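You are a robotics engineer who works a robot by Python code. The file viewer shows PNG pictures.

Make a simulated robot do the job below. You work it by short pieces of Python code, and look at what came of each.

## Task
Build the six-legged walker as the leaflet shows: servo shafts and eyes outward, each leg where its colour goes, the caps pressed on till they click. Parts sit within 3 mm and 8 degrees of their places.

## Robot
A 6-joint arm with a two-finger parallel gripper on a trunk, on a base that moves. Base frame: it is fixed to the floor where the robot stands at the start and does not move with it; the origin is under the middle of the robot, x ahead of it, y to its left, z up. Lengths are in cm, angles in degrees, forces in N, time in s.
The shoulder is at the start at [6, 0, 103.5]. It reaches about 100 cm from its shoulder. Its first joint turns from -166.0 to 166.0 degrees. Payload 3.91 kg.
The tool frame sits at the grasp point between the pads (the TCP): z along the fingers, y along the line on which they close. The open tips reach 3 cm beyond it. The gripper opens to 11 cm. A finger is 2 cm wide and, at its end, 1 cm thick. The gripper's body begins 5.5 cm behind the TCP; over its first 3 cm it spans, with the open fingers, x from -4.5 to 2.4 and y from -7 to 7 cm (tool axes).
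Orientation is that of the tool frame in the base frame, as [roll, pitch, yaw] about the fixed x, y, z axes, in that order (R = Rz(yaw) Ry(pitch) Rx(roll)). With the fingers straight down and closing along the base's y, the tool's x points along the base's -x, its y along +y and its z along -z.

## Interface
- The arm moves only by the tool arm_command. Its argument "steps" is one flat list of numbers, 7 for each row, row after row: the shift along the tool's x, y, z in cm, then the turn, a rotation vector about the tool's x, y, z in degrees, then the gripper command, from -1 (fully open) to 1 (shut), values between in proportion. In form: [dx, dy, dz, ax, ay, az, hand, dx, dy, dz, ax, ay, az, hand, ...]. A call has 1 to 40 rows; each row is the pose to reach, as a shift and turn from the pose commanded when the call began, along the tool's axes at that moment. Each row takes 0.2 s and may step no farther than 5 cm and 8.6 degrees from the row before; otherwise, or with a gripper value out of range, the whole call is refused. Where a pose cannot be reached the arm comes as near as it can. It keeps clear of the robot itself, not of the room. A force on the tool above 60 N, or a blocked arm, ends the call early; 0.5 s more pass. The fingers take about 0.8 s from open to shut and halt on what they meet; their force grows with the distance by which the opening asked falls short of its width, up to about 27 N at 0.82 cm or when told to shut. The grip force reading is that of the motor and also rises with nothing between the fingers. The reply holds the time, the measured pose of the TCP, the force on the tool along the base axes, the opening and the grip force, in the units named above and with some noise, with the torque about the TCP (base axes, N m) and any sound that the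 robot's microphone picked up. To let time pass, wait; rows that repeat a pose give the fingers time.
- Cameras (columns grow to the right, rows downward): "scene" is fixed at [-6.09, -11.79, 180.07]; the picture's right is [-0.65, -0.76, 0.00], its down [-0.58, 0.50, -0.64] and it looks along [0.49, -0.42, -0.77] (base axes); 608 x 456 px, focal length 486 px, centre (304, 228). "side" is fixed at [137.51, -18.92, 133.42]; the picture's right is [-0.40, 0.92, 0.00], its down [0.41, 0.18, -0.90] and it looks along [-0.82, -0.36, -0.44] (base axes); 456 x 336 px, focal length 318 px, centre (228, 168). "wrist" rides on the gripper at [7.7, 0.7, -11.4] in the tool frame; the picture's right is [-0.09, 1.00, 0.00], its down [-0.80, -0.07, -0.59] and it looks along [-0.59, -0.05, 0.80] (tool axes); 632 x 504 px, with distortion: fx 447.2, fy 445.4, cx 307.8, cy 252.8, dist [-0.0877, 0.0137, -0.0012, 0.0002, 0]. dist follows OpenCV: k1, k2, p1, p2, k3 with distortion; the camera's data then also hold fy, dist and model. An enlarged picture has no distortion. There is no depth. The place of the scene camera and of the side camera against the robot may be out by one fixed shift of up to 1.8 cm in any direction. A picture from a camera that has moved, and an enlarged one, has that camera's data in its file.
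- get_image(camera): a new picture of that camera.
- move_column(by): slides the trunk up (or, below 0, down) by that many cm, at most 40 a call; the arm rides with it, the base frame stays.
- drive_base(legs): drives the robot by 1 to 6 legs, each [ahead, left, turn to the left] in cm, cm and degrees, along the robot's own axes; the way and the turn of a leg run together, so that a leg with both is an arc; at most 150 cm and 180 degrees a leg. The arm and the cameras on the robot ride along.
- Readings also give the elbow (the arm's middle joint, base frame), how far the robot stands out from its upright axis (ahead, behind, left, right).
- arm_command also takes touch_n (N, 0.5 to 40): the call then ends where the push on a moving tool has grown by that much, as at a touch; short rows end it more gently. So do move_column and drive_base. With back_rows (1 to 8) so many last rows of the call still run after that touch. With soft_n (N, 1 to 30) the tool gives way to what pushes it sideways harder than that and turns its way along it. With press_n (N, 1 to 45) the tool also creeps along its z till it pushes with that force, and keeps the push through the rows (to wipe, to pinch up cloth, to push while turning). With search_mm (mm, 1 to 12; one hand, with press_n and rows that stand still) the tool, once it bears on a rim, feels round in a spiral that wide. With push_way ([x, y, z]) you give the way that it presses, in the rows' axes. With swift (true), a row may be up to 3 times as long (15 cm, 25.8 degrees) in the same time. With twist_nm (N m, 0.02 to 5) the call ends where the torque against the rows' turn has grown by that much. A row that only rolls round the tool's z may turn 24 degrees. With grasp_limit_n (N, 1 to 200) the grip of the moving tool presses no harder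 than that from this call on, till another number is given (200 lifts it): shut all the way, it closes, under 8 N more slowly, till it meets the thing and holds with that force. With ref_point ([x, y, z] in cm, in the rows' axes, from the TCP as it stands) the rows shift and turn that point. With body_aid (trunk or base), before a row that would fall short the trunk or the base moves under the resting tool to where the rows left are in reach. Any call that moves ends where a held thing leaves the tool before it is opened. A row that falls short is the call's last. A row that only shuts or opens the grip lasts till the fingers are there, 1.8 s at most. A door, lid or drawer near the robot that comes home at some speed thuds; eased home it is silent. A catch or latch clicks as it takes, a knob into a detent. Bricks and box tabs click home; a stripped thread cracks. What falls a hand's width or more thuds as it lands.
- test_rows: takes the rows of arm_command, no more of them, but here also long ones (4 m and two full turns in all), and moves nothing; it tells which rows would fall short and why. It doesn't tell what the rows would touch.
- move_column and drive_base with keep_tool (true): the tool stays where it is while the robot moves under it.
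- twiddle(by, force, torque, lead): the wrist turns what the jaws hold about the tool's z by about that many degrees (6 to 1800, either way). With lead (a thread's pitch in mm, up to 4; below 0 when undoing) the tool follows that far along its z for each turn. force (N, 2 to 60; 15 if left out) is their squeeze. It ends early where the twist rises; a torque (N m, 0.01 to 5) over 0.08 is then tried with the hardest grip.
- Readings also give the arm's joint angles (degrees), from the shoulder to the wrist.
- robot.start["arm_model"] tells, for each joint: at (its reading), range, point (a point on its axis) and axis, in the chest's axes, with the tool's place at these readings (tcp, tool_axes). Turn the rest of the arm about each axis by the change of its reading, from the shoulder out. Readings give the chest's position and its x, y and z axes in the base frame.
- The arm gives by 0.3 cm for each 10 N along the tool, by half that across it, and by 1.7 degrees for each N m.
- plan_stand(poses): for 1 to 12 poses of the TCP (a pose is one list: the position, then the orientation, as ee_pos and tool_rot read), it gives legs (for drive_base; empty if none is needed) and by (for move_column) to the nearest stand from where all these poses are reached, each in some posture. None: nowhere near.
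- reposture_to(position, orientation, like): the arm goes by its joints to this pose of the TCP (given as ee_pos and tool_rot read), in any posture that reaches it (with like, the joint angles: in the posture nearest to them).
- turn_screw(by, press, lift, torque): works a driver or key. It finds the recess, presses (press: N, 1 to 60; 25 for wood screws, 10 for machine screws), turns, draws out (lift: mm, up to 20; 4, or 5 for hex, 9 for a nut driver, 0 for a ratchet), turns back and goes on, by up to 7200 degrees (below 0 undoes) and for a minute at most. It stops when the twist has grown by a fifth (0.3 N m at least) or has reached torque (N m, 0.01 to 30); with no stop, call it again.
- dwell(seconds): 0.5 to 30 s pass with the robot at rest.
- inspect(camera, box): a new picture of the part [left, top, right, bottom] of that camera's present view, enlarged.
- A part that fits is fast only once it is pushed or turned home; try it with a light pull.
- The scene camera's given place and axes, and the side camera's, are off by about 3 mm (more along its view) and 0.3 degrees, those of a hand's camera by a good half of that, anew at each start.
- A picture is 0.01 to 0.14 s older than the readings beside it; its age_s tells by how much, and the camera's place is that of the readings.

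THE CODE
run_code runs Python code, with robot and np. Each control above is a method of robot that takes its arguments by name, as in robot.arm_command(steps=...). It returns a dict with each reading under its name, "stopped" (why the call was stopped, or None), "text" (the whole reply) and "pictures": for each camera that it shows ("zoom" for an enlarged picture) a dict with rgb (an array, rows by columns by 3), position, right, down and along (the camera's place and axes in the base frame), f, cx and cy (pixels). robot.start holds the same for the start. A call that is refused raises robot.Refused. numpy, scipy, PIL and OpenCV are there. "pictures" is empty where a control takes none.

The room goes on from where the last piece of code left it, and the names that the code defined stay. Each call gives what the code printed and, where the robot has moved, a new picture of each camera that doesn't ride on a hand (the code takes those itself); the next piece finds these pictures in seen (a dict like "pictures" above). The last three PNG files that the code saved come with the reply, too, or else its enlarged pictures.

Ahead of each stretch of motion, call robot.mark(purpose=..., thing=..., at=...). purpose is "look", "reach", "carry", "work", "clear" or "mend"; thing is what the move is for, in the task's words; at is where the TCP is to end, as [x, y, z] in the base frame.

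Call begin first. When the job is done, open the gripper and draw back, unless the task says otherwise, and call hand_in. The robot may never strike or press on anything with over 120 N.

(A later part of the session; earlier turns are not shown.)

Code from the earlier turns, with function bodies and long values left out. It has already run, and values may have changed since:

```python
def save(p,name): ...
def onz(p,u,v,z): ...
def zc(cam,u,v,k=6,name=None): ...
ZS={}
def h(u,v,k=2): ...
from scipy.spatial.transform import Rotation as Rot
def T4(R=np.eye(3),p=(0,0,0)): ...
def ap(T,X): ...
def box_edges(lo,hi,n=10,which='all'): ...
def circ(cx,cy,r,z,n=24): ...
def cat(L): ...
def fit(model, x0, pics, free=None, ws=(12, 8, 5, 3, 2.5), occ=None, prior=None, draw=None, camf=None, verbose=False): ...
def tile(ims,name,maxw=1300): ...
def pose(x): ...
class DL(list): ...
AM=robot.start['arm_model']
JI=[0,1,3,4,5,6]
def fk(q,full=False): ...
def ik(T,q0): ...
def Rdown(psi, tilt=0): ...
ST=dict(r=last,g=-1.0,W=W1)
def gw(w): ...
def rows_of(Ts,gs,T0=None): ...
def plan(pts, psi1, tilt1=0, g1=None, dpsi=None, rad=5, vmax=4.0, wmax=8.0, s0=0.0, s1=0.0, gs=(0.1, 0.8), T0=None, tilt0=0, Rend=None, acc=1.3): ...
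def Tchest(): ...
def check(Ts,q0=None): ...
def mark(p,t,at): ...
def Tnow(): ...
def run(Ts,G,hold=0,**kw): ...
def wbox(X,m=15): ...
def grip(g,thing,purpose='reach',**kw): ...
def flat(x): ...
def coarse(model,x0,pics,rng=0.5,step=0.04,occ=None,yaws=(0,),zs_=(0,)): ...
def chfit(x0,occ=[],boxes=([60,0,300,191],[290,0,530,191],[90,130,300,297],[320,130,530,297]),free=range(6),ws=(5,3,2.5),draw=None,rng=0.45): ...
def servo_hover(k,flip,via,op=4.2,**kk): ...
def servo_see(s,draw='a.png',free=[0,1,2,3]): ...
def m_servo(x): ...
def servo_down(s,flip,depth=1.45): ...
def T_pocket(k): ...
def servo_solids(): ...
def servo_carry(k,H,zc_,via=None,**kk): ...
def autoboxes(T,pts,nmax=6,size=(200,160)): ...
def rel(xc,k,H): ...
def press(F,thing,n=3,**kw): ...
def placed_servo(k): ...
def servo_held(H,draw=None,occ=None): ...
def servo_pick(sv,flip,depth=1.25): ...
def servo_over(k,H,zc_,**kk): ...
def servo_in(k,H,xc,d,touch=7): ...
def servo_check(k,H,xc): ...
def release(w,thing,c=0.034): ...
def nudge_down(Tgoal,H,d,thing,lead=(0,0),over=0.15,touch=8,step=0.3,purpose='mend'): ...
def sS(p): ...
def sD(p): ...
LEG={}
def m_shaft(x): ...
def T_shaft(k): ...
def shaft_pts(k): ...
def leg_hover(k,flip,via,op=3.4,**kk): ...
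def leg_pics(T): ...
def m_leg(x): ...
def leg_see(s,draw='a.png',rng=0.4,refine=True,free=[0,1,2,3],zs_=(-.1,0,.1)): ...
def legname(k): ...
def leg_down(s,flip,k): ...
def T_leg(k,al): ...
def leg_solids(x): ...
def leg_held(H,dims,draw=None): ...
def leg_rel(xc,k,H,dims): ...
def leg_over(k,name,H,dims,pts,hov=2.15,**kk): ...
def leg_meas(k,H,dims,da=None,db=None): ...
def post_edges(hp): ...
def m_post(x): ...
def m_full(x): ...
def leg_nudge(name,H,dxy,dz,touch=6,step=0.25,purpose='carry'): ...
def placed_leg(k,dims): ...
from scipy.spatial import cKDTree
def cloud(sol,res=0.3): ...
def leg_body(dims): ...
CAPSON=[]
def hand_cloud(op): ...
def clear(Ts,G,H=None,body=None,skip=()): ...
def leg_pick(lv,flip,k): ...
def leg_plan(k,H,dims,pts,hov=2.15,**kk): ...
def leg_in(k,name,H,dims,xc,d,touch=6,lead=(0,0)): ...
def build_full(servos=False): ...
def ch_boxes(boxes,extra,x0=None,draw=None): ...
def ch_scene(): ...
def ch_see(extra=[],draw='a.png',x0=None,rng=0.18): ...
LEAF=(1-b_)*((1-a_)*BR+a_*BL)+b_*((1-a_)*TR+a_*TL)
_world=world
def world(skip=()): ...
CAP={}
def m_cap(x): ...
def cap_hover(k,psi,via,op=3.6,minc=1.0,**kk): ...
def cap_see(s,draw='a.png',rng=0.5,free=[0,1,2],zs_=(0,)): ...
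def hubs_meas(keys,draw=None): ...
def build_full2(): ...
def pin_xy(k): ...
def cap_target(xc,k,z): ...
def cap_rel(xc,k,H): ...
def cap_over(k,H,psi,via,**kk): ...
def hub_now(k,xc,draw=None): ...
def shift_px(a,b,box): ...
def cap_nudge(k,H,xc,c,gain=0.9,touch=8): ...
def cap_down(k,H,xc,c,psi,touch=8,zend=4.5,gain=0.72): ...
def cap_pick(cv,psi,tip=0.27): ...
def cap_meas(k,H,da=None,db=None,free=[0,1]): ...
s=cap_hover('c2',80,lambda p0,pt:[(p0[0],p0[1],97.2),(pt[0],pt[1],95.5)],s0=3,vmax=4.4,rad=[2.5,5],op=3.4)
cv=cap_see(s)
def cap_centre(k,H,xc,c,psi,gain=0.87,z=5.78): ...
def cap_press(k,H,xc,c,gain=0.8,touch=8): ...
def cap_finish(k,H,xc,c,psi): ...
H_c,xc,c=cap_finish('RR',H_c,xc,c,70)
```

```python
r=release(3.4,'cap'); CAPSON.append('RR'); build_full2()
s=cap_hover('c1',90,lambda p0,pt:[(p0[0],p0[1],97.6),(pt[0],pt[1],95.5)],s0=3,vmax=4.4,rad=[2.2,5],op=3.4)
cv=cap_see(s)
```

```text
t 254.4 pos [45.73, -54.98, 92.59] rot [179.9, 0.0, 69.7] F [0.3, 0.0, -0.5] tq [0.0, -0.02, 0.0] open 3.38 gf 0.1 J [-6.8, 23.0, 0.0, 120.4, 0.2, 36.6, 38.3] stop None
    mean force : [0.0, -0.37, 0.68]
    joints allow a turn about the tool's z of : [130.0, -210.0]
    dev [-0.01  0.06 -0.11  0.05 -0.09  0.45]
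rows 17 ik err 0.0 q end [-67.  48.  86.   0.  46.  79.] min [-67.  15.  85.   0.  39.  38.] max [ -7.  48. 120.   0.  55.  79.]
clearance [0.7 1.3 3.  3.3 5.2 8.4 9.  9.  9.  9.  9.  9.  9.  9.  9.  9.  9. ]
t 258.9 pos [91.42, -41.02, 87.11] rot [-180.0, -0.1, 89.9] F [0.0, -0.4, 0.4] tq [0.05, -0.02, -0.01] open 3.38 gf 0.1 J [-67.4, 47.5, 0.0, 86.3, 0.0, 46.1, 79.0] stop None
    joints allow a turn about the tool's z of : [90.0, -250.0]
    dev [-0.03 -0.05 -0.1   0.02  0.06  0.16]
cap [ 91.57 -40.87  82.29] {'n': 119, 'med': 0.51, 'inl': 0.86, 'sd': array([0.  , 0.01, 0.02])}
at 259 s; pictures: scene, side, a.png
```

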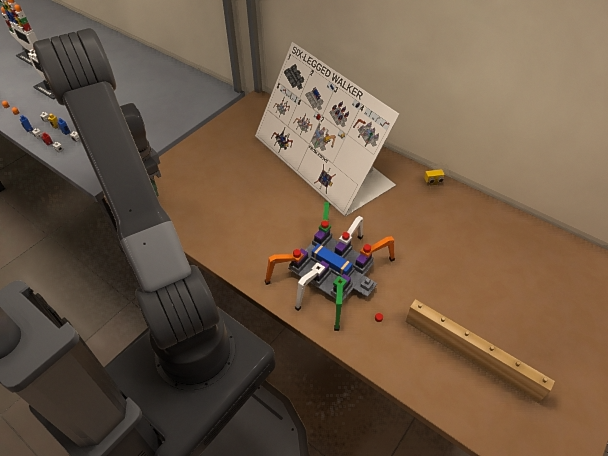

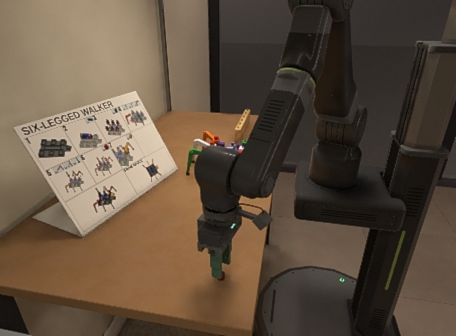

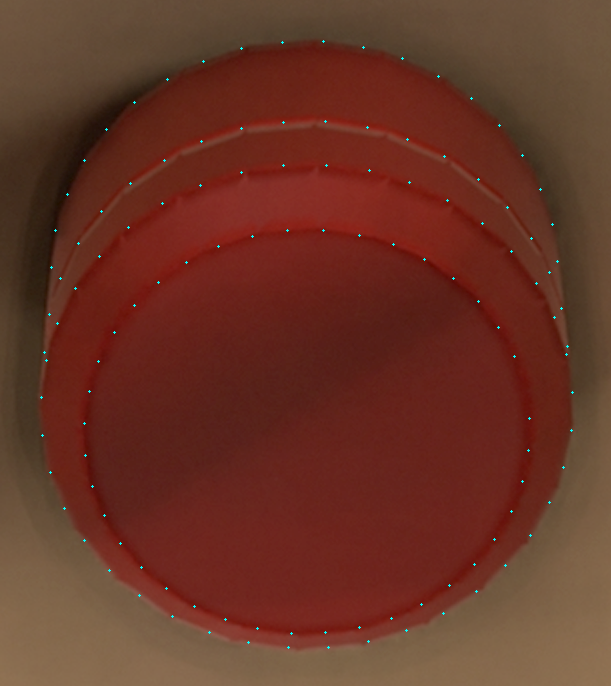

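```python
H_c=cap_pick(cv,90)
H_c,xc,c=cap_over('RM',H_c,102,lambda p0,pt:[(p0[0],p0[1],97.2),(pt[0],pt[1],97.2)],vmax=4.2,rad=[5,2.2],acc=0.9)
H_c,xc,c=cap_finish('RM',H_c,xc,c,102)
```

```text
t 260.2 pos [91.44, -41.07, 85.14] rot [-179.9, -0.1, 89.9] F [1.1, 1.2, 1.0] tq [0.03, 0.02, 0.06] open 3.38 gf 0.1 J [-67.4, 49.8, 0.0, 86.2, 0.0, 44.0, 79.0] stop None
    joints allow a turn about the tool's z of : [90.0, -250.0]
    dev [-0.17 -0.07 -0.03  0.15  0.06  0.12]
cap [ 91.51 -40.85  82.22] {'n': 118, 'med': 0.59, 'inl': 0.83, 'sd': array([0.  , 0.01, 0.02])}
H open [0.15 0.01 2.92]
t 261.2 pos [91.49, -41.02, 85.1] rot [-179.8, 0.0, 90.1] F [-0.7, 0.3, 0.0] tq [0.03, -0.02, 0.02] open 1.69 gf 26.7 J [-67.4, 49.9, 0.0, 86.1, 0.0, 44.1, 78.8] stop None
    mean force : [-0.04, 0.03, 0.1]
    joints allow a turn about the tool's z of : [90.0, -250.0]
    dev [ 0.05 -0.04 -0.07  0.13 -0.02 -0.21]
cap [ 91.46 -40.95  82.19] {'n': 90, 'med': 0.55, 'inl': 0.77, 'sd': array([0., 0.])}
H [ 0.07 -0.06  2.92]
rows 21 ik err 0.0 q end [  5.  22. 118.   0.  40.  -5.] min [-67.  15.  84.   0.  40.  -5.] max [  5.  49. 119.   0.  57.  79.]
clearance [9.  9.  9.  9.  9.  9.  9.  9.  9.  9.  9.  9.  8.  4.8 3.6 3.1 3.1 3.4 2.2 1.  0.4]
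t 266.6 pos [39.83, -56.17, 93.89] rot [179.9, 0.1, 102.0] F [-0.1, 0.2, -0.2] tq [0.03, 0.02, -0.03] open 1.69 gf 26.9 J [4.5, 22.0, 0.0, 118.1, 0.2, 39.8, -5.2] stop None
    joints allow a turn about the tool's z of : [170.0, -160.0]
    dev [-0.02  0.05 -0.01 -0.1  -0.15 -0.03]
cap [ 39.81 -56.21  91.01] {'n': 88, 'med': 0.81, 'inl': 0.69, 'sd': array([0., 0.])}
chassis [  40.94  -61.59   84.99 -167.88    0.08    0.08] 632 0.67 0.73 [0.   0.   0.   0.01]
H [ 0.05 -0.06  2.92] rel chassis [-0.05 -0.03  6.02] rel tool [0.03 0.05 6.02]
t 268.8 pos [39.82, -56.19, 92.68] rot [180.0, 0.1, 102.0] F [-0.9, 0.2, 1.3] tq [0.0, 0.08, 0.03] open 1.69 gf 27.3 J [4.4, 24.0, 0.0, 118.6, 0.0, 37.3, -5.0] stop stopped in row 7: the force on the tool changed by as much as was asked; the commanded pose now lies on the row's line, as far along as the tool got
    joints allow a turn about the tool's z of : [170.0, -160.0]
    heard : snap
    stopped in row 7 : the force on the tool changed by as much as was asked; the commanded pose now lies on the row's line, as far along as the tool got
cap [ 39.8  -56.23  89.78] {'n': 88, 'med': 0.78, 'inl': 0.67, 'sd': array([0., 0.])}
chassis [  40.93  -61.54   84.99 -167.92    0.08    0.08] 464 0.55 0.78 [0.   0.   0.   0.01]
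H [ 0.05 -0.06  2.92] rel chassis [-0.03  0.04  4.79] rel tool [-0.04  0.03  4.79]
at 269 s; pictures: scene, side, b.png
```

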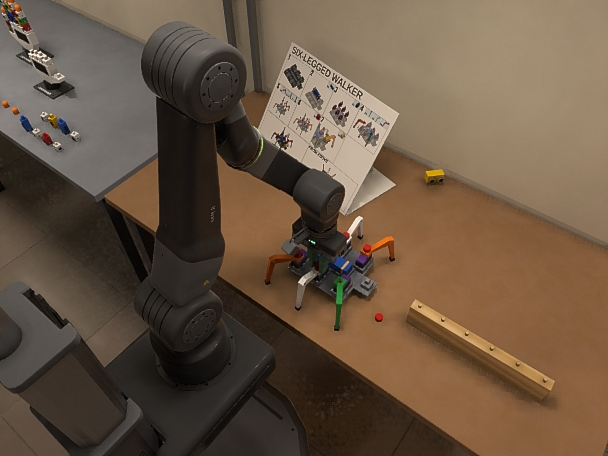

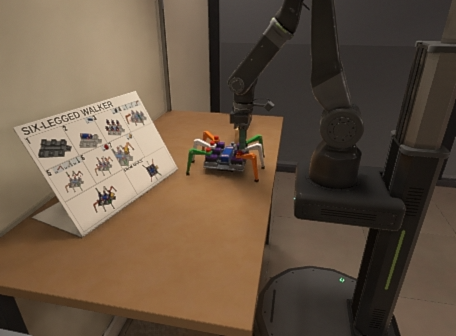

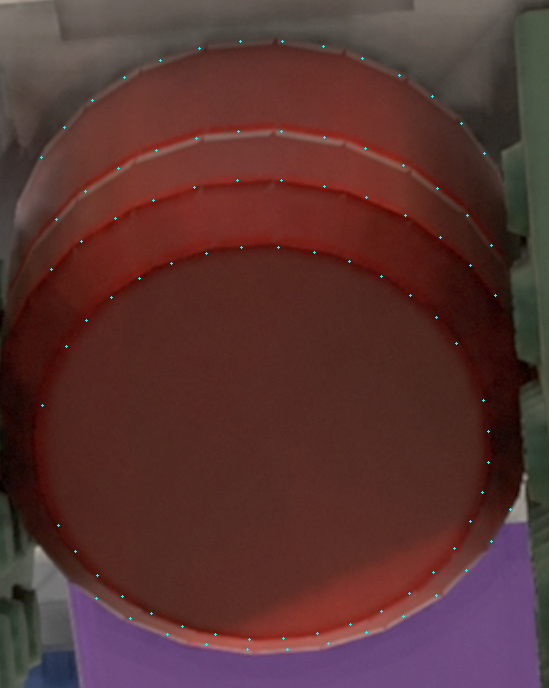

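```python
PEGS=cloud([('c',LEG[k][0],LEG[k][1],0.4,88.7,89.8) for k in LEG])
def world(skip=()): return cKDTree(np.vstack([_world(skip).data,LEAF,PEGS]))
CAPSON.append('RM'); build_full2()
tree=world(); keep=np.linalg.norm(tree.data[:,:2]-[24.6,-61.1],axis=1)>1.6; tree=cKDTree(tree.data[keep])
for ps in range(60,201,10):
    f,b=hand_cloud(3.4); T=T4(Rdown(ps),(24.33,-61.0,85.1)); print(ps,round(tree.query(ap(T,f))[0].min(),1),round(tree.query(ap(T,b))[0].min(),1),end=' | ')
```

```text
60 0.9 2.2 | 70 0.9 2.0 | 80 1.0 1.8 | 90 0.9 1.1 | 100 0.9 0.8 | 110 1.3 0.8 | 120 1.8 0.9 | 130 2.4 1.0 | 140 2.4 1.0 | 150 2.3 0.9 | 160 2.4 0.5 | 170 2.8 0.5 | 180 3.3 0.7 | 190 3.3 1.3 | 200 2.8 2.4 |
at 269 s; pictures: none, as the robot has not moved
```

```python
r=release(3.1,'cap')
s=cap_hover('c6',66,lambda p0,pt:[(p0[0],p0[1],97.6),(pt[0],pt[1],97.2)],s0=3,s1=6,vmax=3.4,rad=[2.2,3],op=3.1,acc=1.0)
cv=cap_see(s); save(ST['W'],'b.png')
```

```text
t 269.3 pos [40.02, -56.3, 92.71] rot [180.0, 0.1, 102.0] F [1.1, -0.2, -0.2] tq [0.0, 0.01, -0.01] open 3.12 gf 0.2 J [4.3, 24.0, 0.0, 118.7, 0.0, 37.2, -4.8] stop None
    mean force : [-0.32, -0.16, 0.68]
    joints allow a turn about the tool's z of : [170.0, -160.0]
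    dev [ 0.15  0.01 -0.06  0.04  0.01 -0.03]
rows 12 ik err 0.0 q end [ 29.  39. 105.  -0.  35.   7.] min [  4.  18. 103.  -0.  35.  -5.] max [ 29.  39. 118.   0.  50.   7.]
clearance [0.5 0.9 2.7 3.7 4.1 4.2 5.6 5.1 3.9 2.3 1.7 1.2]
t 272.2 pos [24.21, -61.1, 87.21] rot [-179.7, -0.1, 66.0] F [0.5, -0.9, -0.2] tq [-0.05, 0.02, 0.0] open 3.12 gf 0.0 J [29.0, 39.1, 0.0, 105.5, -0.1, 35.4, 6.6] stop None
    joints allow a turn about the tool's z of : [160.0, -180.0]
    dev [-0.2   0.05  0.03  0.27  0.09  0.07]
cap [ 24.37 -60.88  82.22] {'n': 119, 'med': 0.49, 'inl': 0.78, 'sd': array([0.  , 0.01, 0.02])}
at 272 s; pictures: scene, side, a.png, b.png
```

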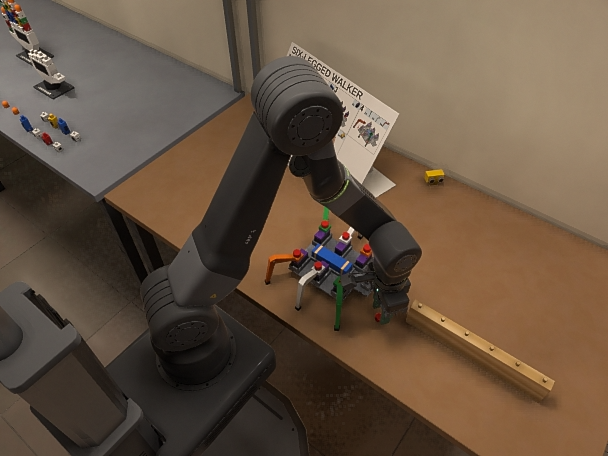

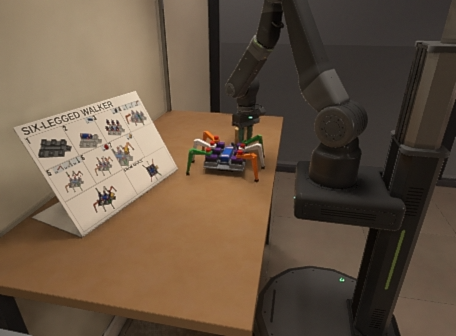

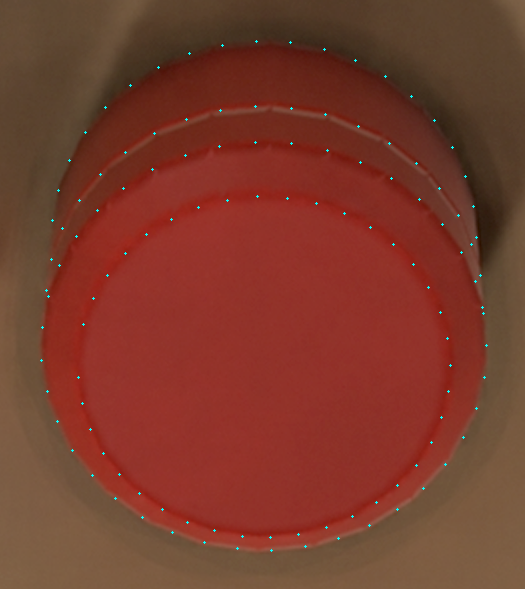

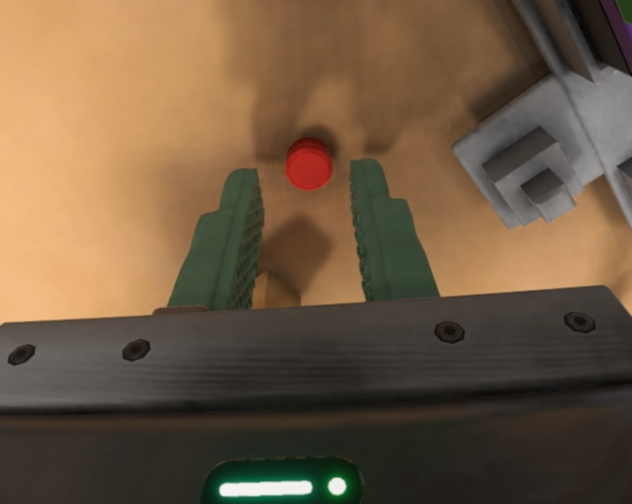

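```python
def world(skip=()):
    P=np.vstack([_world(skip).data,LEAF,PEGS]); k=~((np.linalg.norm(P[:,:2]-[24.8,-61.2],axis=1)<1.3)&(P[:,2]<83.6)); return cKDTree(P[k])
H_c=cap_pick(cv,66,tip=0.3)
H_c,xc,c=cap_over('RF',H_c,134,lambda p0,pt:[(p0[0],p0[1],97.2),(pt[0],pt[1],97.2)],vmax=3.2,rad=[3,2.2],acc=0.9,s0=4,s1=2)
H_c,xc,c=cap_finish('RF',H_c,xc,c,134)
```

```text
t 273.6 pos [24.18, -61.14, 85.18] rot [-179.7, -0.1, 66.1] F [-0.6, 0.2, -0.2] tq [-0.01, 0.02, 0.03] open 3.12 gf 0.0 J [28.9, 41.9, 0.0, 105.8, -0.2, 32.4, 6.8] stop None
    joints allow a turn about the tool's z of : [160.0, -180.0]
    dev [-0.13 -0.16  0.08  0.21  0.07 -0.03]
cap [ 24.29 -60.89  82.23] {'n': 120, 'med': 0.47, 'inl': 0.81, 'sd': array([0.  , 0.01, 0.02])}
H open [ 0.25 -0.04  2.97]
t 274.4 pos [24.18, -61.14, 85.22] rot [-179.7, -0.1, 66.1] F [0.2, 0.8, -0.4] tq [0.03, -0.01, 0.0] open 1.68 gf 27.0 J [28.9, 41.8, 0.0, 105.7, -0.1, 32.5, 6.7] stop None
    mean force : [0.11, 0.22, 0.0]
    joints allow a turn about the tool's z of : [160.0, -180.0]
    dev [ 0.   -0.    0.04 -0.01  0.03 -0.  ]
cap [ 24.29 -60.87  82.25] {'n': 89, 'med': 0.48, 'inl': 0.88, 'sd': array([0., 0.])}
H [ 0.27 -0.05  2.97]
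rows 14 ik err 0.0 q end [ 15.  24. 114.  -0.  42. -47.] min [ 15.  21. 103.  -0.  34. -47.] max [ 29.  41. 114.  -0.  50.   7.]
clearance [1.7 2.1 2.9 4.1 4.6 5.8 6.  5.  4.3 4.  3.5 2.2 1.  0.4]
t 277.5 pos [34.26, -57.51, 93.86] rot [179.7, 0.1, 133.7] F [0.4, -0.2, 0.2] tq [-0.01, 0.01, 0.01] open 1.68 gf 27.1 J [14.8, 24.1, 0.0, 114.5, 0.4, 41.5, -47.3] stop None
    joints allow a turn about the tool's z of : [220.0, -120.0]
    dev [ 0.11  0.13 -0.09 -0.25 -0.11  0.3 ]
cap [ 33.98 -57.34  90.97] {'n': 87, 'med': 0.6, 'inl': 0.82, 'sd': array([0., 0.])}
chassis [  40.93  -61.66   85.01 -167.7     0.08    0.08] 521 0.53 0.82 [0.   0.   0.   0.01]
H [ 0.27 -0.05  2.97] rel chassis [-0.16 -0.17  5.97] rel tool [0.06 0.22 5.97]
t 278.2 pos [34.23, -57.62, 93.78] rot [-179.7, 0.1, 134.2] F [-0.4, -0.1, 0.3] tq [-0.01, 0.0, -0.02] open 1.68 gf 27.0 J [14.6, 24.3, 0.0, 114.6, -0.1, 40.8, -47.3] stop None
    joints allow a turn about the tool's z of : [220.0, -120.0]
    dev [ 0.14  0.04  0.01  0.26 -0.13 -0.19]
cap [ 33.95 -57.5   90.8 ] {'n': 87, 'med': 0.54, 'inl': 0.86, 'sd': array([0., 0.])}
chassis [  40.91  -61.66   84.98 -167.92    0.08    0.08] 511 0.53 0.76 [0.   0.   0.   0.01]
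H [ 0.27 -0.05  2.97] rel chassis [-0.1   0.01  5.83] rel tool [-0.06  0.08  5.83]
t 280.4 pos [34.14, -57.66, 92.73] rot [-179.6, 0.1, 134.2] F [-0.5, -0.5, 0.9] tq [0.01, 0.02, -0.03] open 1.68 gf 27.0 J [14.7, 25.7, 0.0, 115.0, -0.2, 39.0, -47.3] stop stopped in row 7: the force on the tool changed by as much as was asked; the commanded pose now lies on the row's line, as far along as the tool got
    joints allow a turn about the tool's z of : [220.0, -120.0]
    heard : snap
    stopped in row 7 : the force on the tool changed by as much as was asked; the commanded pose now lies on the row's line, as far along as the tool got
cap [ 33.89 -57.51  89.82] {'n': 88, 'med': 0.5, 'inl': 0.85, 'sd': array([0., 0.])}
chassis [  40.93  -61.64   84.91 -167.9     0.08    0.08] 391 0.61 0.81 [0.   0.   0.   0.01]
H [ 0.27 -0.05  2.97] rel chassis [-0.01  0.02  4.92] rel tool [-0.03  0.    4.92]
at 280 s; pictures: scene, side, b.png
```

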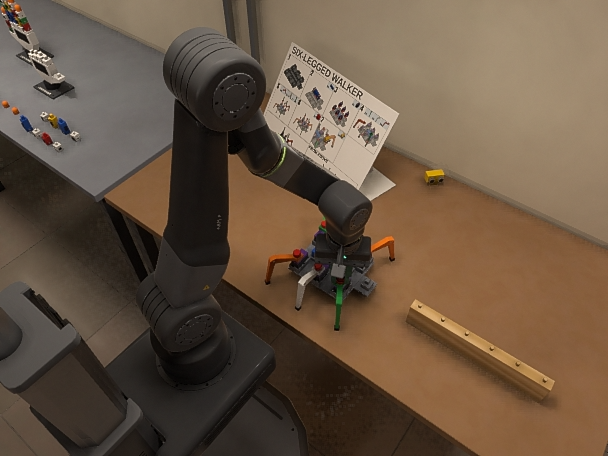

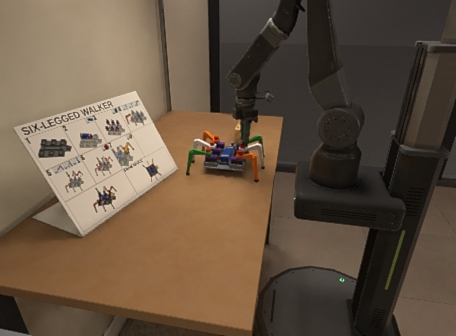

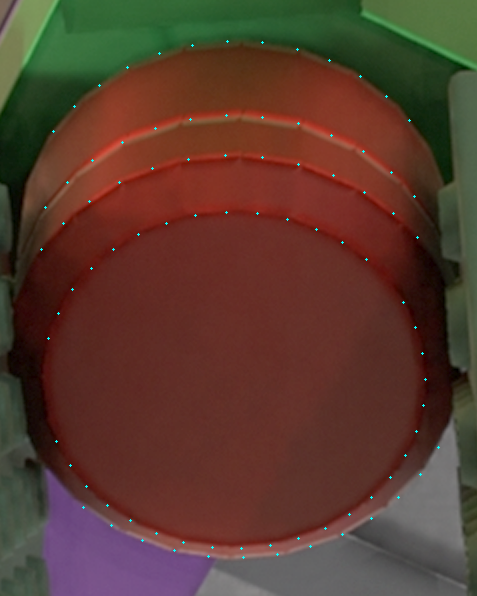

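```python
CAPSON.append('RF'); build_full2()
# head: origin neck bottom centre, x = the way the eyes look. dims: nx,ny,h1,bx0,bx1,by,h2,er,ey,ez,ex
HD=[1.1,1.1,1.4,-1.1,1.1,2.4,3.9,0.85,1.25,2.6,2.0]
def m_head(x):
    nx,ny,h1,bx0,bx1,by,h2,er,ey,ez,ex=x[6:17]
    b1=((-nx,-ny,0),(nx,ny,h1)); b2=((bx0,-by,h1),(bx1,by,h2)); E=[box_edges(*b1,n=10),box_edges(*b2,n=14)]; sol=[('b',*b1),('b',*b2)]
    Ry=T4(Rot.from_euler('y',90,degrees=True).as_matrix())
    for s_ in(-1,1):
        P,Tn=circ(-ez,s_*ey,er,ex,24); E.append((ap(Ry,P),Tn@Ry[:3,:3].T)); sol.append(('T',Ry,[('c',-ez,s_*ey,er+.02,bx1,ex+.02)]))
    P,Tn=cat(E); return pose(x),P,Tn,sol
zh=zc('scene',435,177,12); p=sS(zh); save(zh,'b.png')
a=onz(sS(ZS['head']),*h(549,545),82.3); b_=onz(sS(ZS['head']),*h(640,536),82.3); e=(b_-a)/np.linalg.norm(b_-a); fwd=np.array([e[1],-e[0],0]); c0_=(a+b_)/2-1.1*fwd; print(c0_,np.degrees(np.arctan2(fwd[1],fwd[0])))
x=np.r_[c0_,np.degrees(np.arctan2(fwd[1],fwd[0])),0,0,HD]
x,info=fit(m_head,x,[p],free=[0,1,3]+list(range(6,17)),ws=(20,14,10,6,4,3),prior=[(6+i,HD[i],0.15) for i in range(11)],draw='a.png'); print(x,info); HEAD=x
```

```text
[  44.67 -104.14   82.3 ] 147.2185272397311
[  44.69 -104.04   82.3   149.25    0.      0.      1.06    1.1     1.33   -1.07    1.15    2.33    3.74    0.67    1.3     2.54    1.96] {'n': 203, 'med': 0.25, 'inl': 0.94, 'sd': array([0.06, 0.04, 0.16, 0.07, 0.01, 0.02, 0.07, 0.07, 0.  , 0.01, 0.  , 0.  , 0.02, 0.07])}
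at 280 s; pictures: b.png, a.png
```

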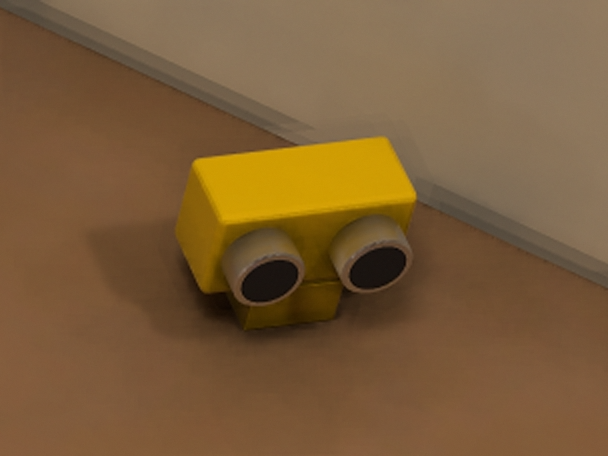

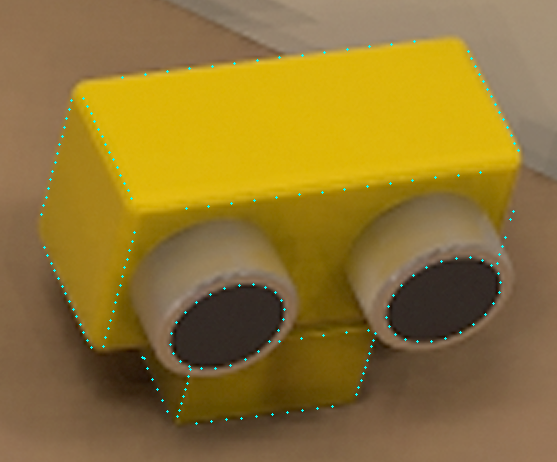

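```python
HD=[1.1,1.1,1.33,-1.1,1.1,2.33,3.74,0.67,1.3,2.54,1.96]; HEAD[6:]=HD
LT=cKDTree(LEAF)
def arm_pts(q,Tc):
    T,pts=fk(q,True); P=ap(Tc,pts); Tt=Tc@T; el=P[2]; fa=P[3]; w=P[4]; fl=P[5]
    d=(w-fa); ax=ap(T4(Tc[:3,:3]),[0,0,0])
    # wrist centre: forearm axis meets the pitch axis 7 cm from the tool axis
    Tq=np.eye(4)
    for n,j in enumerate(JI[:4]):
        a=np.array(AM['axis'][j]);a/=np.linalg.norm(a);p=np.array(AM['point'][j]);R=Rot.from_rotvec(a*np.radians(q[n]-AM['at'][j])).as_matrix();Tq=Tq@T4(R,p-R@p)
    wc=ap(Tc@Tq,[50.15,0.0,26.09]); lin=lambda a,b:a+np.linspace(0,1,25)[:,None]*(b-a)
    return dict(fore=np.vstack([lin(el,fa),lin(fa,wc)]),wrist=lin(wc,w),tool=lin(w,Tt[:3,3]-8*Tt[:3,2])),wc
def head_tcp(Th,tilt,psi,zg=2.15):
    R=Rdown(psi,tilt); return T4(R,ap(Th,[0,0,zg])-R@np.array([0.1,-0.05,2.0]))
for tilt in(0,15,20,25,30,35,40):
    T=head_tcp(pose(HEAD),tilt,HEAD[3]); q,e=ik(np.linalg.inv(Tchest())@T,np.array([5,70,30,0,80,-50.])); A,wc=arm_pts(q,Tchest())
    f,b=hand_cloud(7)
    print(tilt,'err',round(e,2),q.round(0),'wc',wc.round(1),{k:round(LT.query(v)[0].min(),1) for k,v in A.items()},'hand',round(LT.query(ap(T,np.vstack([f,b])))[0].min(),1),'low',round(ap(T,f)[:,2].min(),1))
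```

```text
0 err 0.22 [  5.  87.   2.  -0.  91. -53.] wc [  51.7 -103.   106.9] {'fore': np.float64(1.3), 'wrist': np.float64(11.8), 'tool': np.float64(14.1)} hand 12.5 low 83.8
15 err 0.0 [  9.  78.  19.  13.  75. -59.] wc [  46.5 -100.9  107.8] {'fore': np.float64(5.2), 'wrist': np.float64(10.7), 'tool': np.float64(15.2)} hand 12.5 low 83.6
20 err 0.0 [ 10.  77.  22.  18.  71. -62.] wc [  44.8 -100.3  107.7] {'fore': np.float64(6.8), 'wrist': np.float64(11.1), 'tool': np.float64(16.0)} hand 12.4 low 83.5
25 err 0.0 [ 11.  76.  25.  23.  68. -66.] wc [ 43.  -99.7 107.6] {'fore': np.float64(8.3), 'wrist': np.float64(11.8), 'tool': np.float64(17.0)} hand 12.3 low 83.4
30 err 0.0 [ 13.  75.  27.  29.  65. -70.] wc [ 41.2 -99.1 107.2] {'fore': np.float64(9.9), 'wrist': np.float64(12.8), 'tool': np.float64(18.0)} hand 12.2 low 83.4
35 err 0.0 [ 14.  74.  29.  35.  63. -74.] wc [ 39.3 -98.6 106.8] {'fore': np.float64(11.6), 'wrist': np.float64(14.1), 'tool': np.float64(18.9)} hand 12.1 low 83.3
40 err 0.0 [ 16.  74.  31.  41.  62. -79.] wc [ 37.5 -98.2 106.1] {'fore': np.float64(13.2), 'wrist': np.float64(15.5), 'tool': np.float64(19.7)} hand 12.2 low 83.3
at 280 s; pictures: none, as the robot has not moved
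```

```python
TILT=30.0
def arm_clear(Q):
    o=[min(LT.query(v)[0].min() for v in arm_pts(q,Tchest())[0].values()) for q in Q]; print('arm-leaflet',np.round(o,1)); return min(o)
r=release(3.4,'cap')
Tg=head_tcp(pose(HEAD),TILT,HEAD[3],zg=2.3); ph=Tg[:3,3]-4.5*Tg[:3,2]; p0=Tnow()[:3,3]
Ts,G=plan([(p0[0],p0[1],98.2),np.array([35.5,-88,98.5]),ph],HEAD[3],tilt1=TILT,g1=gw(7.2),rad=[2.2,7],s0=5,s1=4,vmax=4,gs=(0.2,0.8),acc=1.1)
Q,e=check(Ts); c=clear(Ts,G); m=arm_clear(Q); print(robot.test_rows(steps=rows_of(Ts,G))['text'])
if e<0.3 and c[3:].min()>2 and m>8.5:
    mark('reach','head',ph); r=run(Ts,G)
    def head_pic(T): return wbox(ap(T,[[a,b,c] for a in(-1.3,2.2) for b in(-2.6,2.6) for c in(0,3.9)]),8)
    p=head_pic(pose(HEAD)); x=coarse(m_head,HEAD,[p],rng=0.7,step=0.04,yaws=(-2,0,2))
    x,info=fit(m_head,x,[p],free=[0,1,2,3],ws=(12,8,5,3,2.5),draw='a.png'); print(x[:6],info); hv=x
    save(ST['W'],'b.png')
```

```text
t 281.1 pos [34.19, -57.64, 92.69] rot [-179.7, 0.1, 134.2] F [1.2, -0.1, 0.9] tq [0.0, 0.0, -0.01] open 3.39 gf 0.0 J [14.6, 25.7, 0.0, 115.1, -0.2, 38.9, -47.2] stop None
    mean force : [-0.47, -0.29, 0.71]
    joints allow a turn about the tool's z of : [220.0, -120.0]
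    dev [ 0.05  0.02 -0.04 -0.07  0.01 -0.  ]
rows 17 ik err 0.0 q end [ 14.  70.  30.  29.  67. -71.] min [ 14.  20.  30.  -0.  41. -74.] max [ 18.  70. 115.  29.  67. -47.]
clearance [0.7 1.2 3.2 4.5 4.6 3.9 4.  4.1 5.6 8.2 9.  8.3 8.1 8.4 9.  9.  9. ]
arm-leaflet [31.8 32.6 32.2 29.5 27.  24.7 22.7 20.9 19.5 18.3 17.3 16.6 15.5 14.4 13.3 12.6 12.3]
every row is in reach
t 285.9 pos [41.8, -102.21, 90.31] rot [179.9, 30.2, 149.1] F [0.1, 0.5, -0.8] tq [0.02, -0.02, 0.0] open 7.18 gf 0.1 J [14.5, 69.7, 0.0, 31.5, 29.2, 66.5, -71.2] stop None
    joints allow a turn about the tool's z of : [240.0, -100.0]
    dev [-0.09  0.14 -0.01 -0.04 -0.27  0.12]
[  44.6  -104.11   82.26  149.08    0.      0.  ] {'n': 171, 'med': 0.53, 'inl': 0.85, 'sd': array([0.01, 0.01, 0.01, 0.1 ])}
at 286 s; pictures: scene, side, a.png, b.png
```

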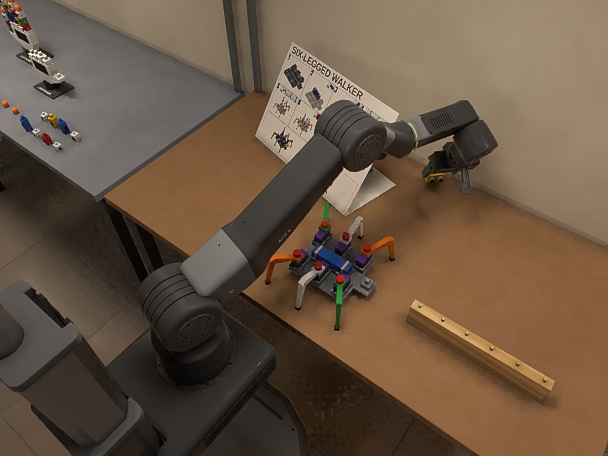

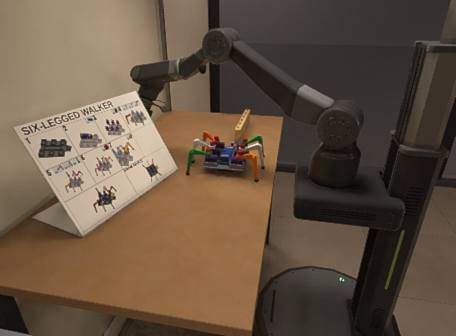

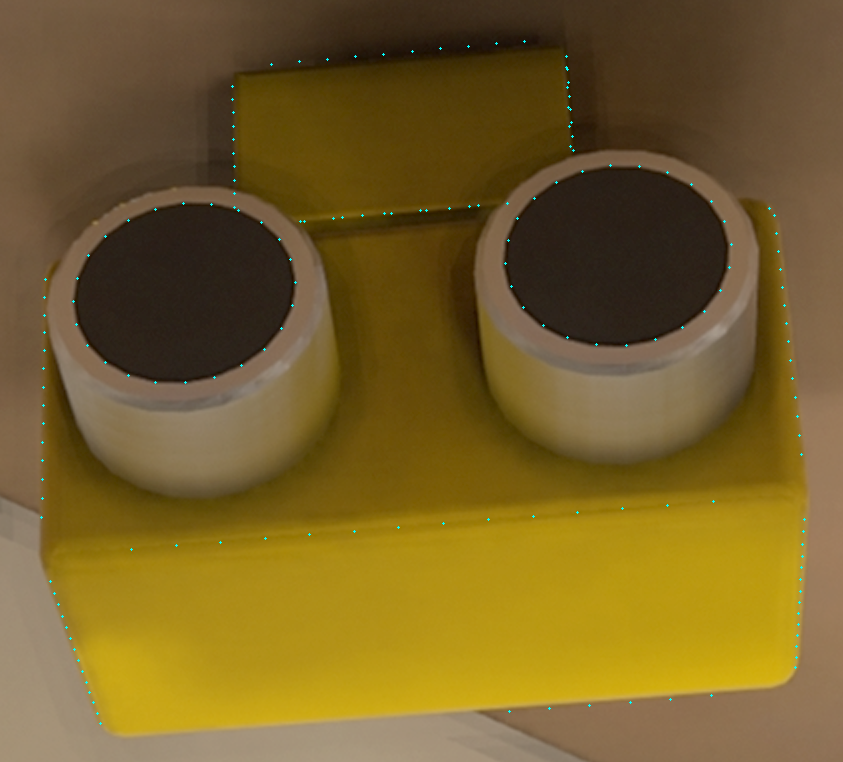

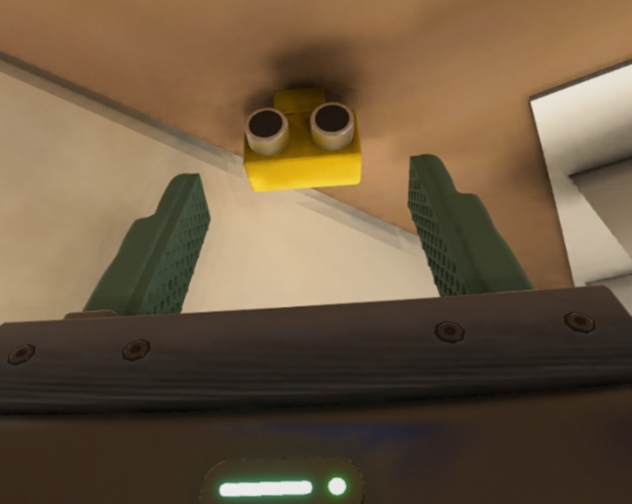

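```python
import inspect as _i
print(hv)
print(Tnow())
```

```text
[  44.6  -104.11   82.26  149.08    0.      0.      1.1     1.1     1.33   -1.1     1.1     2.33    3.74    0.67    1.3     2.54    1.96]
[[  -0.74    0.51    0.43   41.95]
 [   0.44    0.86   -0.26 -102.31]
 [  -0.5     0.     -0.86   90.27]
 [   0.      0.      0.      1.  ]]
at 286 s; pictures: none, as the robot has not moved
```

```python
p=robot.get_image(camera='wrist')
from PIL import Image
Image.fromarray(p['pictures']['wrist']['rgb']).save('w.png')
```

```text
at 286 s; pictures: w.png
```

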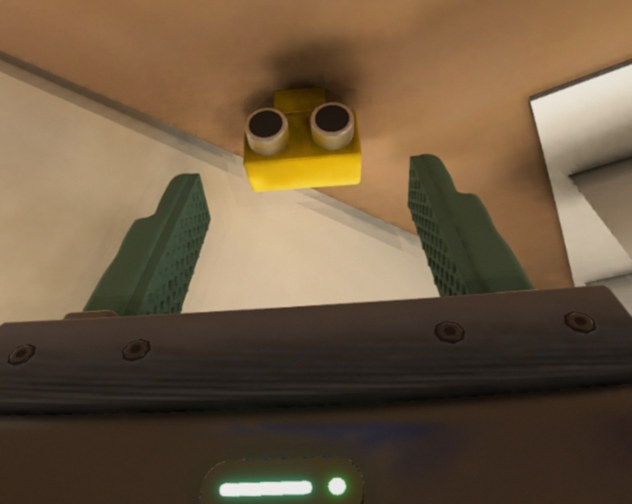

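```python
ST['W']=p['pictures']['wrist'] if not isinstance(ST.get('W'),dict) else ST['W']
print(ST['W'].keys(), ST['W']['position'], p['pictures']['wrist']['position'])
ph=head_pic(pose(hv)); ims=DL()
x,info=fit(m_head,hv,[ph],free=[0,1,3,6,7,8,11,12,13,14,15,16],ws=(6,4,3,2.5),draw=ims,prior=[(6,1.1,0.02),(7,1.1,0.03)])
print(x,info)
tile(ims,'a.png')
Tg=head_tcp(pose(hv),30,hv[3],zg=2.3); print(Tg, np.linalg.inv(Tnow())@Tg)
```

```text
dict_keys(['position', 'right', 'down', 'along', 'f', 'cx', 'cy', 'fy', 'dist', 'model', 'age_s', 'rgb']) [ 31.64 -95.28  96.26] [ 31.64 -95.28  96.26]
[  44.67 -104.17   82.26  148.95    0.      0.      1.1     1.1     1.26   -1.1     1.1     2.35    3.66    0.67    1.29    2.57    2.08] {'n': 182, 'med': 0.23, 'inl': 0.9, 'sd': array([0.01, 0.  , 0.09, 0.01, 0.  , 0.01, 0.  , 0.01, 0.  , 0.01, 0.05, 0.06])}
[[  -0.74    0.51    0.43   43.84]
 [   0.45    0.86   -0.26 -103.6 ]
 [  -0.5     0.     -0.87   86.34]
 [   0.      0.      0.      1.  ]] [[ 1.   -0.    0.   -0.  ]
 [ 0.    1.   -0.   -0.14]
 [-0.    0.    1.    4.55]
 [ 0.    0.    0.    1.  ]]
at 286 s; pictures: a.png
```

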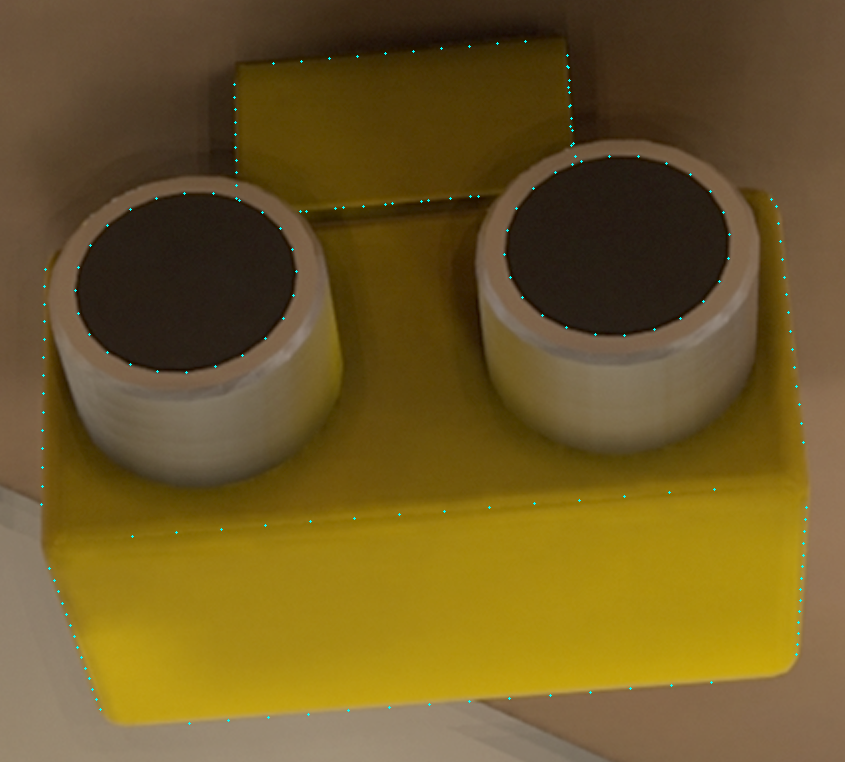

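```python
hv2=x.copy()
Tg=head_tcp(pose(hv2),30,hv2[3],zg=2.3)
Ts,G=plan([Tg[:3,3]],hv2[3],tilt0=30,tilt1=30,g1=gw(6.2),vmax=2.0)
Q,e=check(Ts); arm_clear(Q)
mark('reach','head',Tg[:3,3]); r=run(Ts,G)
p=robot.get_image(camera='wrist'); ST['W']=p['pictures']['wrist']
ph=head_pic(pose(hv2)); ims=DL()
x0=coarse(m_head,hv2,[ph],rng=0.3,step=0.03,zs_=(-.1,0,.1))
x,info=fit(m_head,x0,[ph],free=[0,1,2,3],ws=(6,4,3,2.5),draw=ims); print(x,info)
print(np.linalg.inv(Tnow())@pose(x))
tile(ims+[ST['W']['rgb']],'a.png')
```

```text
rows 4 ik err 0.0 q end [ 13.  75.  27.  29.  65. -70.] min [ 13.  71.  27.  29.  65. -71.] max [ 14.  75.  30.  29.  66. -70.]
arm-leaflet [11.8 10.9 10.2  9.9]
t 287.1 pos [43.79, -103.58, 86.31] rot [179.7, 30.2, 148.9] F [-0.6, 0.1, 0.1] tq [0.03, -0.05, 0.0] open 6.18 gf 0.1 J [13.0, 74.5, 0.0, 27.7, 29.1, 65.1, -70.1] stop None
    joints allow a turn about the tool's z of : [240.0, -100.0]
    dev [-0.01  0.   -0.04 -0.33 -0.24 -0.03]
[  44.68 -104.07   82.15  148.74    0.      0.      1.1     1.1     1.26   -1.1     1.1     2.35    3.66    0.67    1.29    2.57    2.08] {'n': 181, 'med': 0.41, 'inl': 0.97, 'sd': array([0.01, 0.  , 0.  , 0.09])}
[[ 0.86  0.   -0.5   1.34]
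 [ 0.01 -1.    0.    0.02]
 [-0.5  -0.   -0.86  4.05]
 [ 0.    0.    0.    1.  ]]
at 287 s; pictures: scene, side, a.png
```

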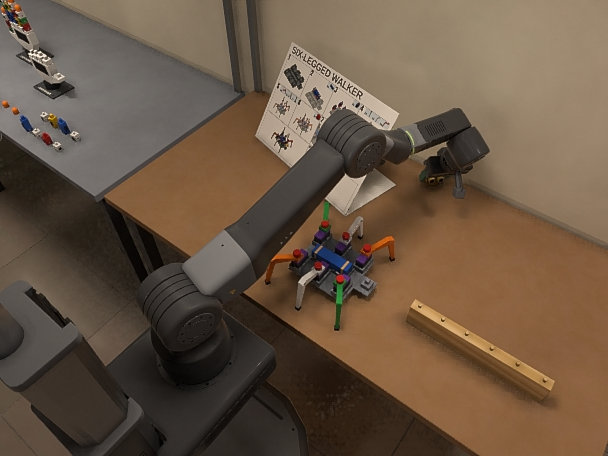

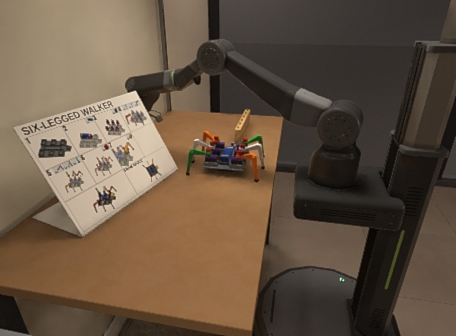

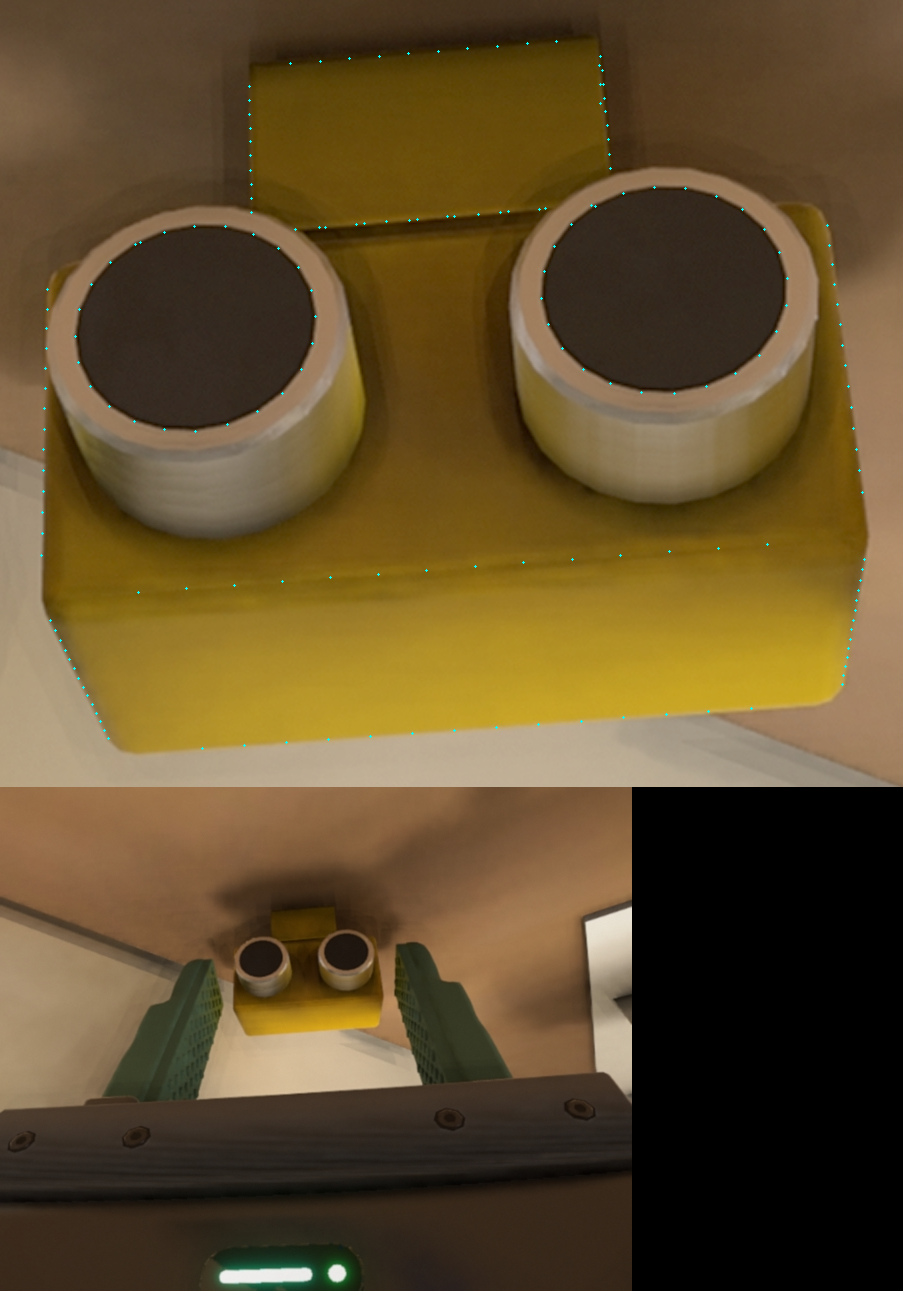

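```python
ph_pre=ph; x_pre=x.copy()
r=grip(1.0,'head')
p=robot.get_image(camera='wrist'); ST['W']=p['pictures']['wrist']
ph=head_pic(pose(x_pre)); ims=DL()
x0=coarse(m_head,x_pre,[ph],rng=0.3,step=0.03,zs_=(-.1,0,.1))
x,info=fit(m_head,x0,[ph],free=[0,1,2,3,4,5],ws=(6,4,3,2.5),draw=ims); print(x,info)
Hh=np.linalg.inv(ph['Ttool'])@pose(x); print(Hh)
tile(ims+[ST['W']['rgb']],'a.png')
```

```text
t 288.5 pos [43.87, -103.6, 86.35] rot [179.8, 30.1, 148.7] F [0.2, -0.3, 0.1] tq [-0.01, -0.02, 0.02] open 4.66 gf 26.5 J [12.8, 74.2, 0.0, 28.2, 28.9, 64.6, -69.8] stop None
    mean force : [-0.37, 0.24, -0.09]
    joints allow a turn about the tool's z of : [240.0, -100.0]
    dev [-0.01  0.    0.05  0.1  -0.03  0.2 ]
[  44.68 -104.17   82.23  148.95   -0.09    0.35    1.1     1.1     1.26   -1.1     1.1     2.35    3.66    0.67    1.29    2.57    2.08] {'n': 136, 'med': 0.26, 'inl': 0.93, 'sd': array([0.01, 0.01, 0.01, 0.1 , 0.06, 0.06])}
[[ 0.87 -0.   -0.5   1.26]
 [-0.   -1.    0.   -0.06]
 [-0.5  -0.   -0.87  4.03]
 [ 0.    0.    0.    1.  ]]
at 289 s; pictures: scene, side, a.png
```

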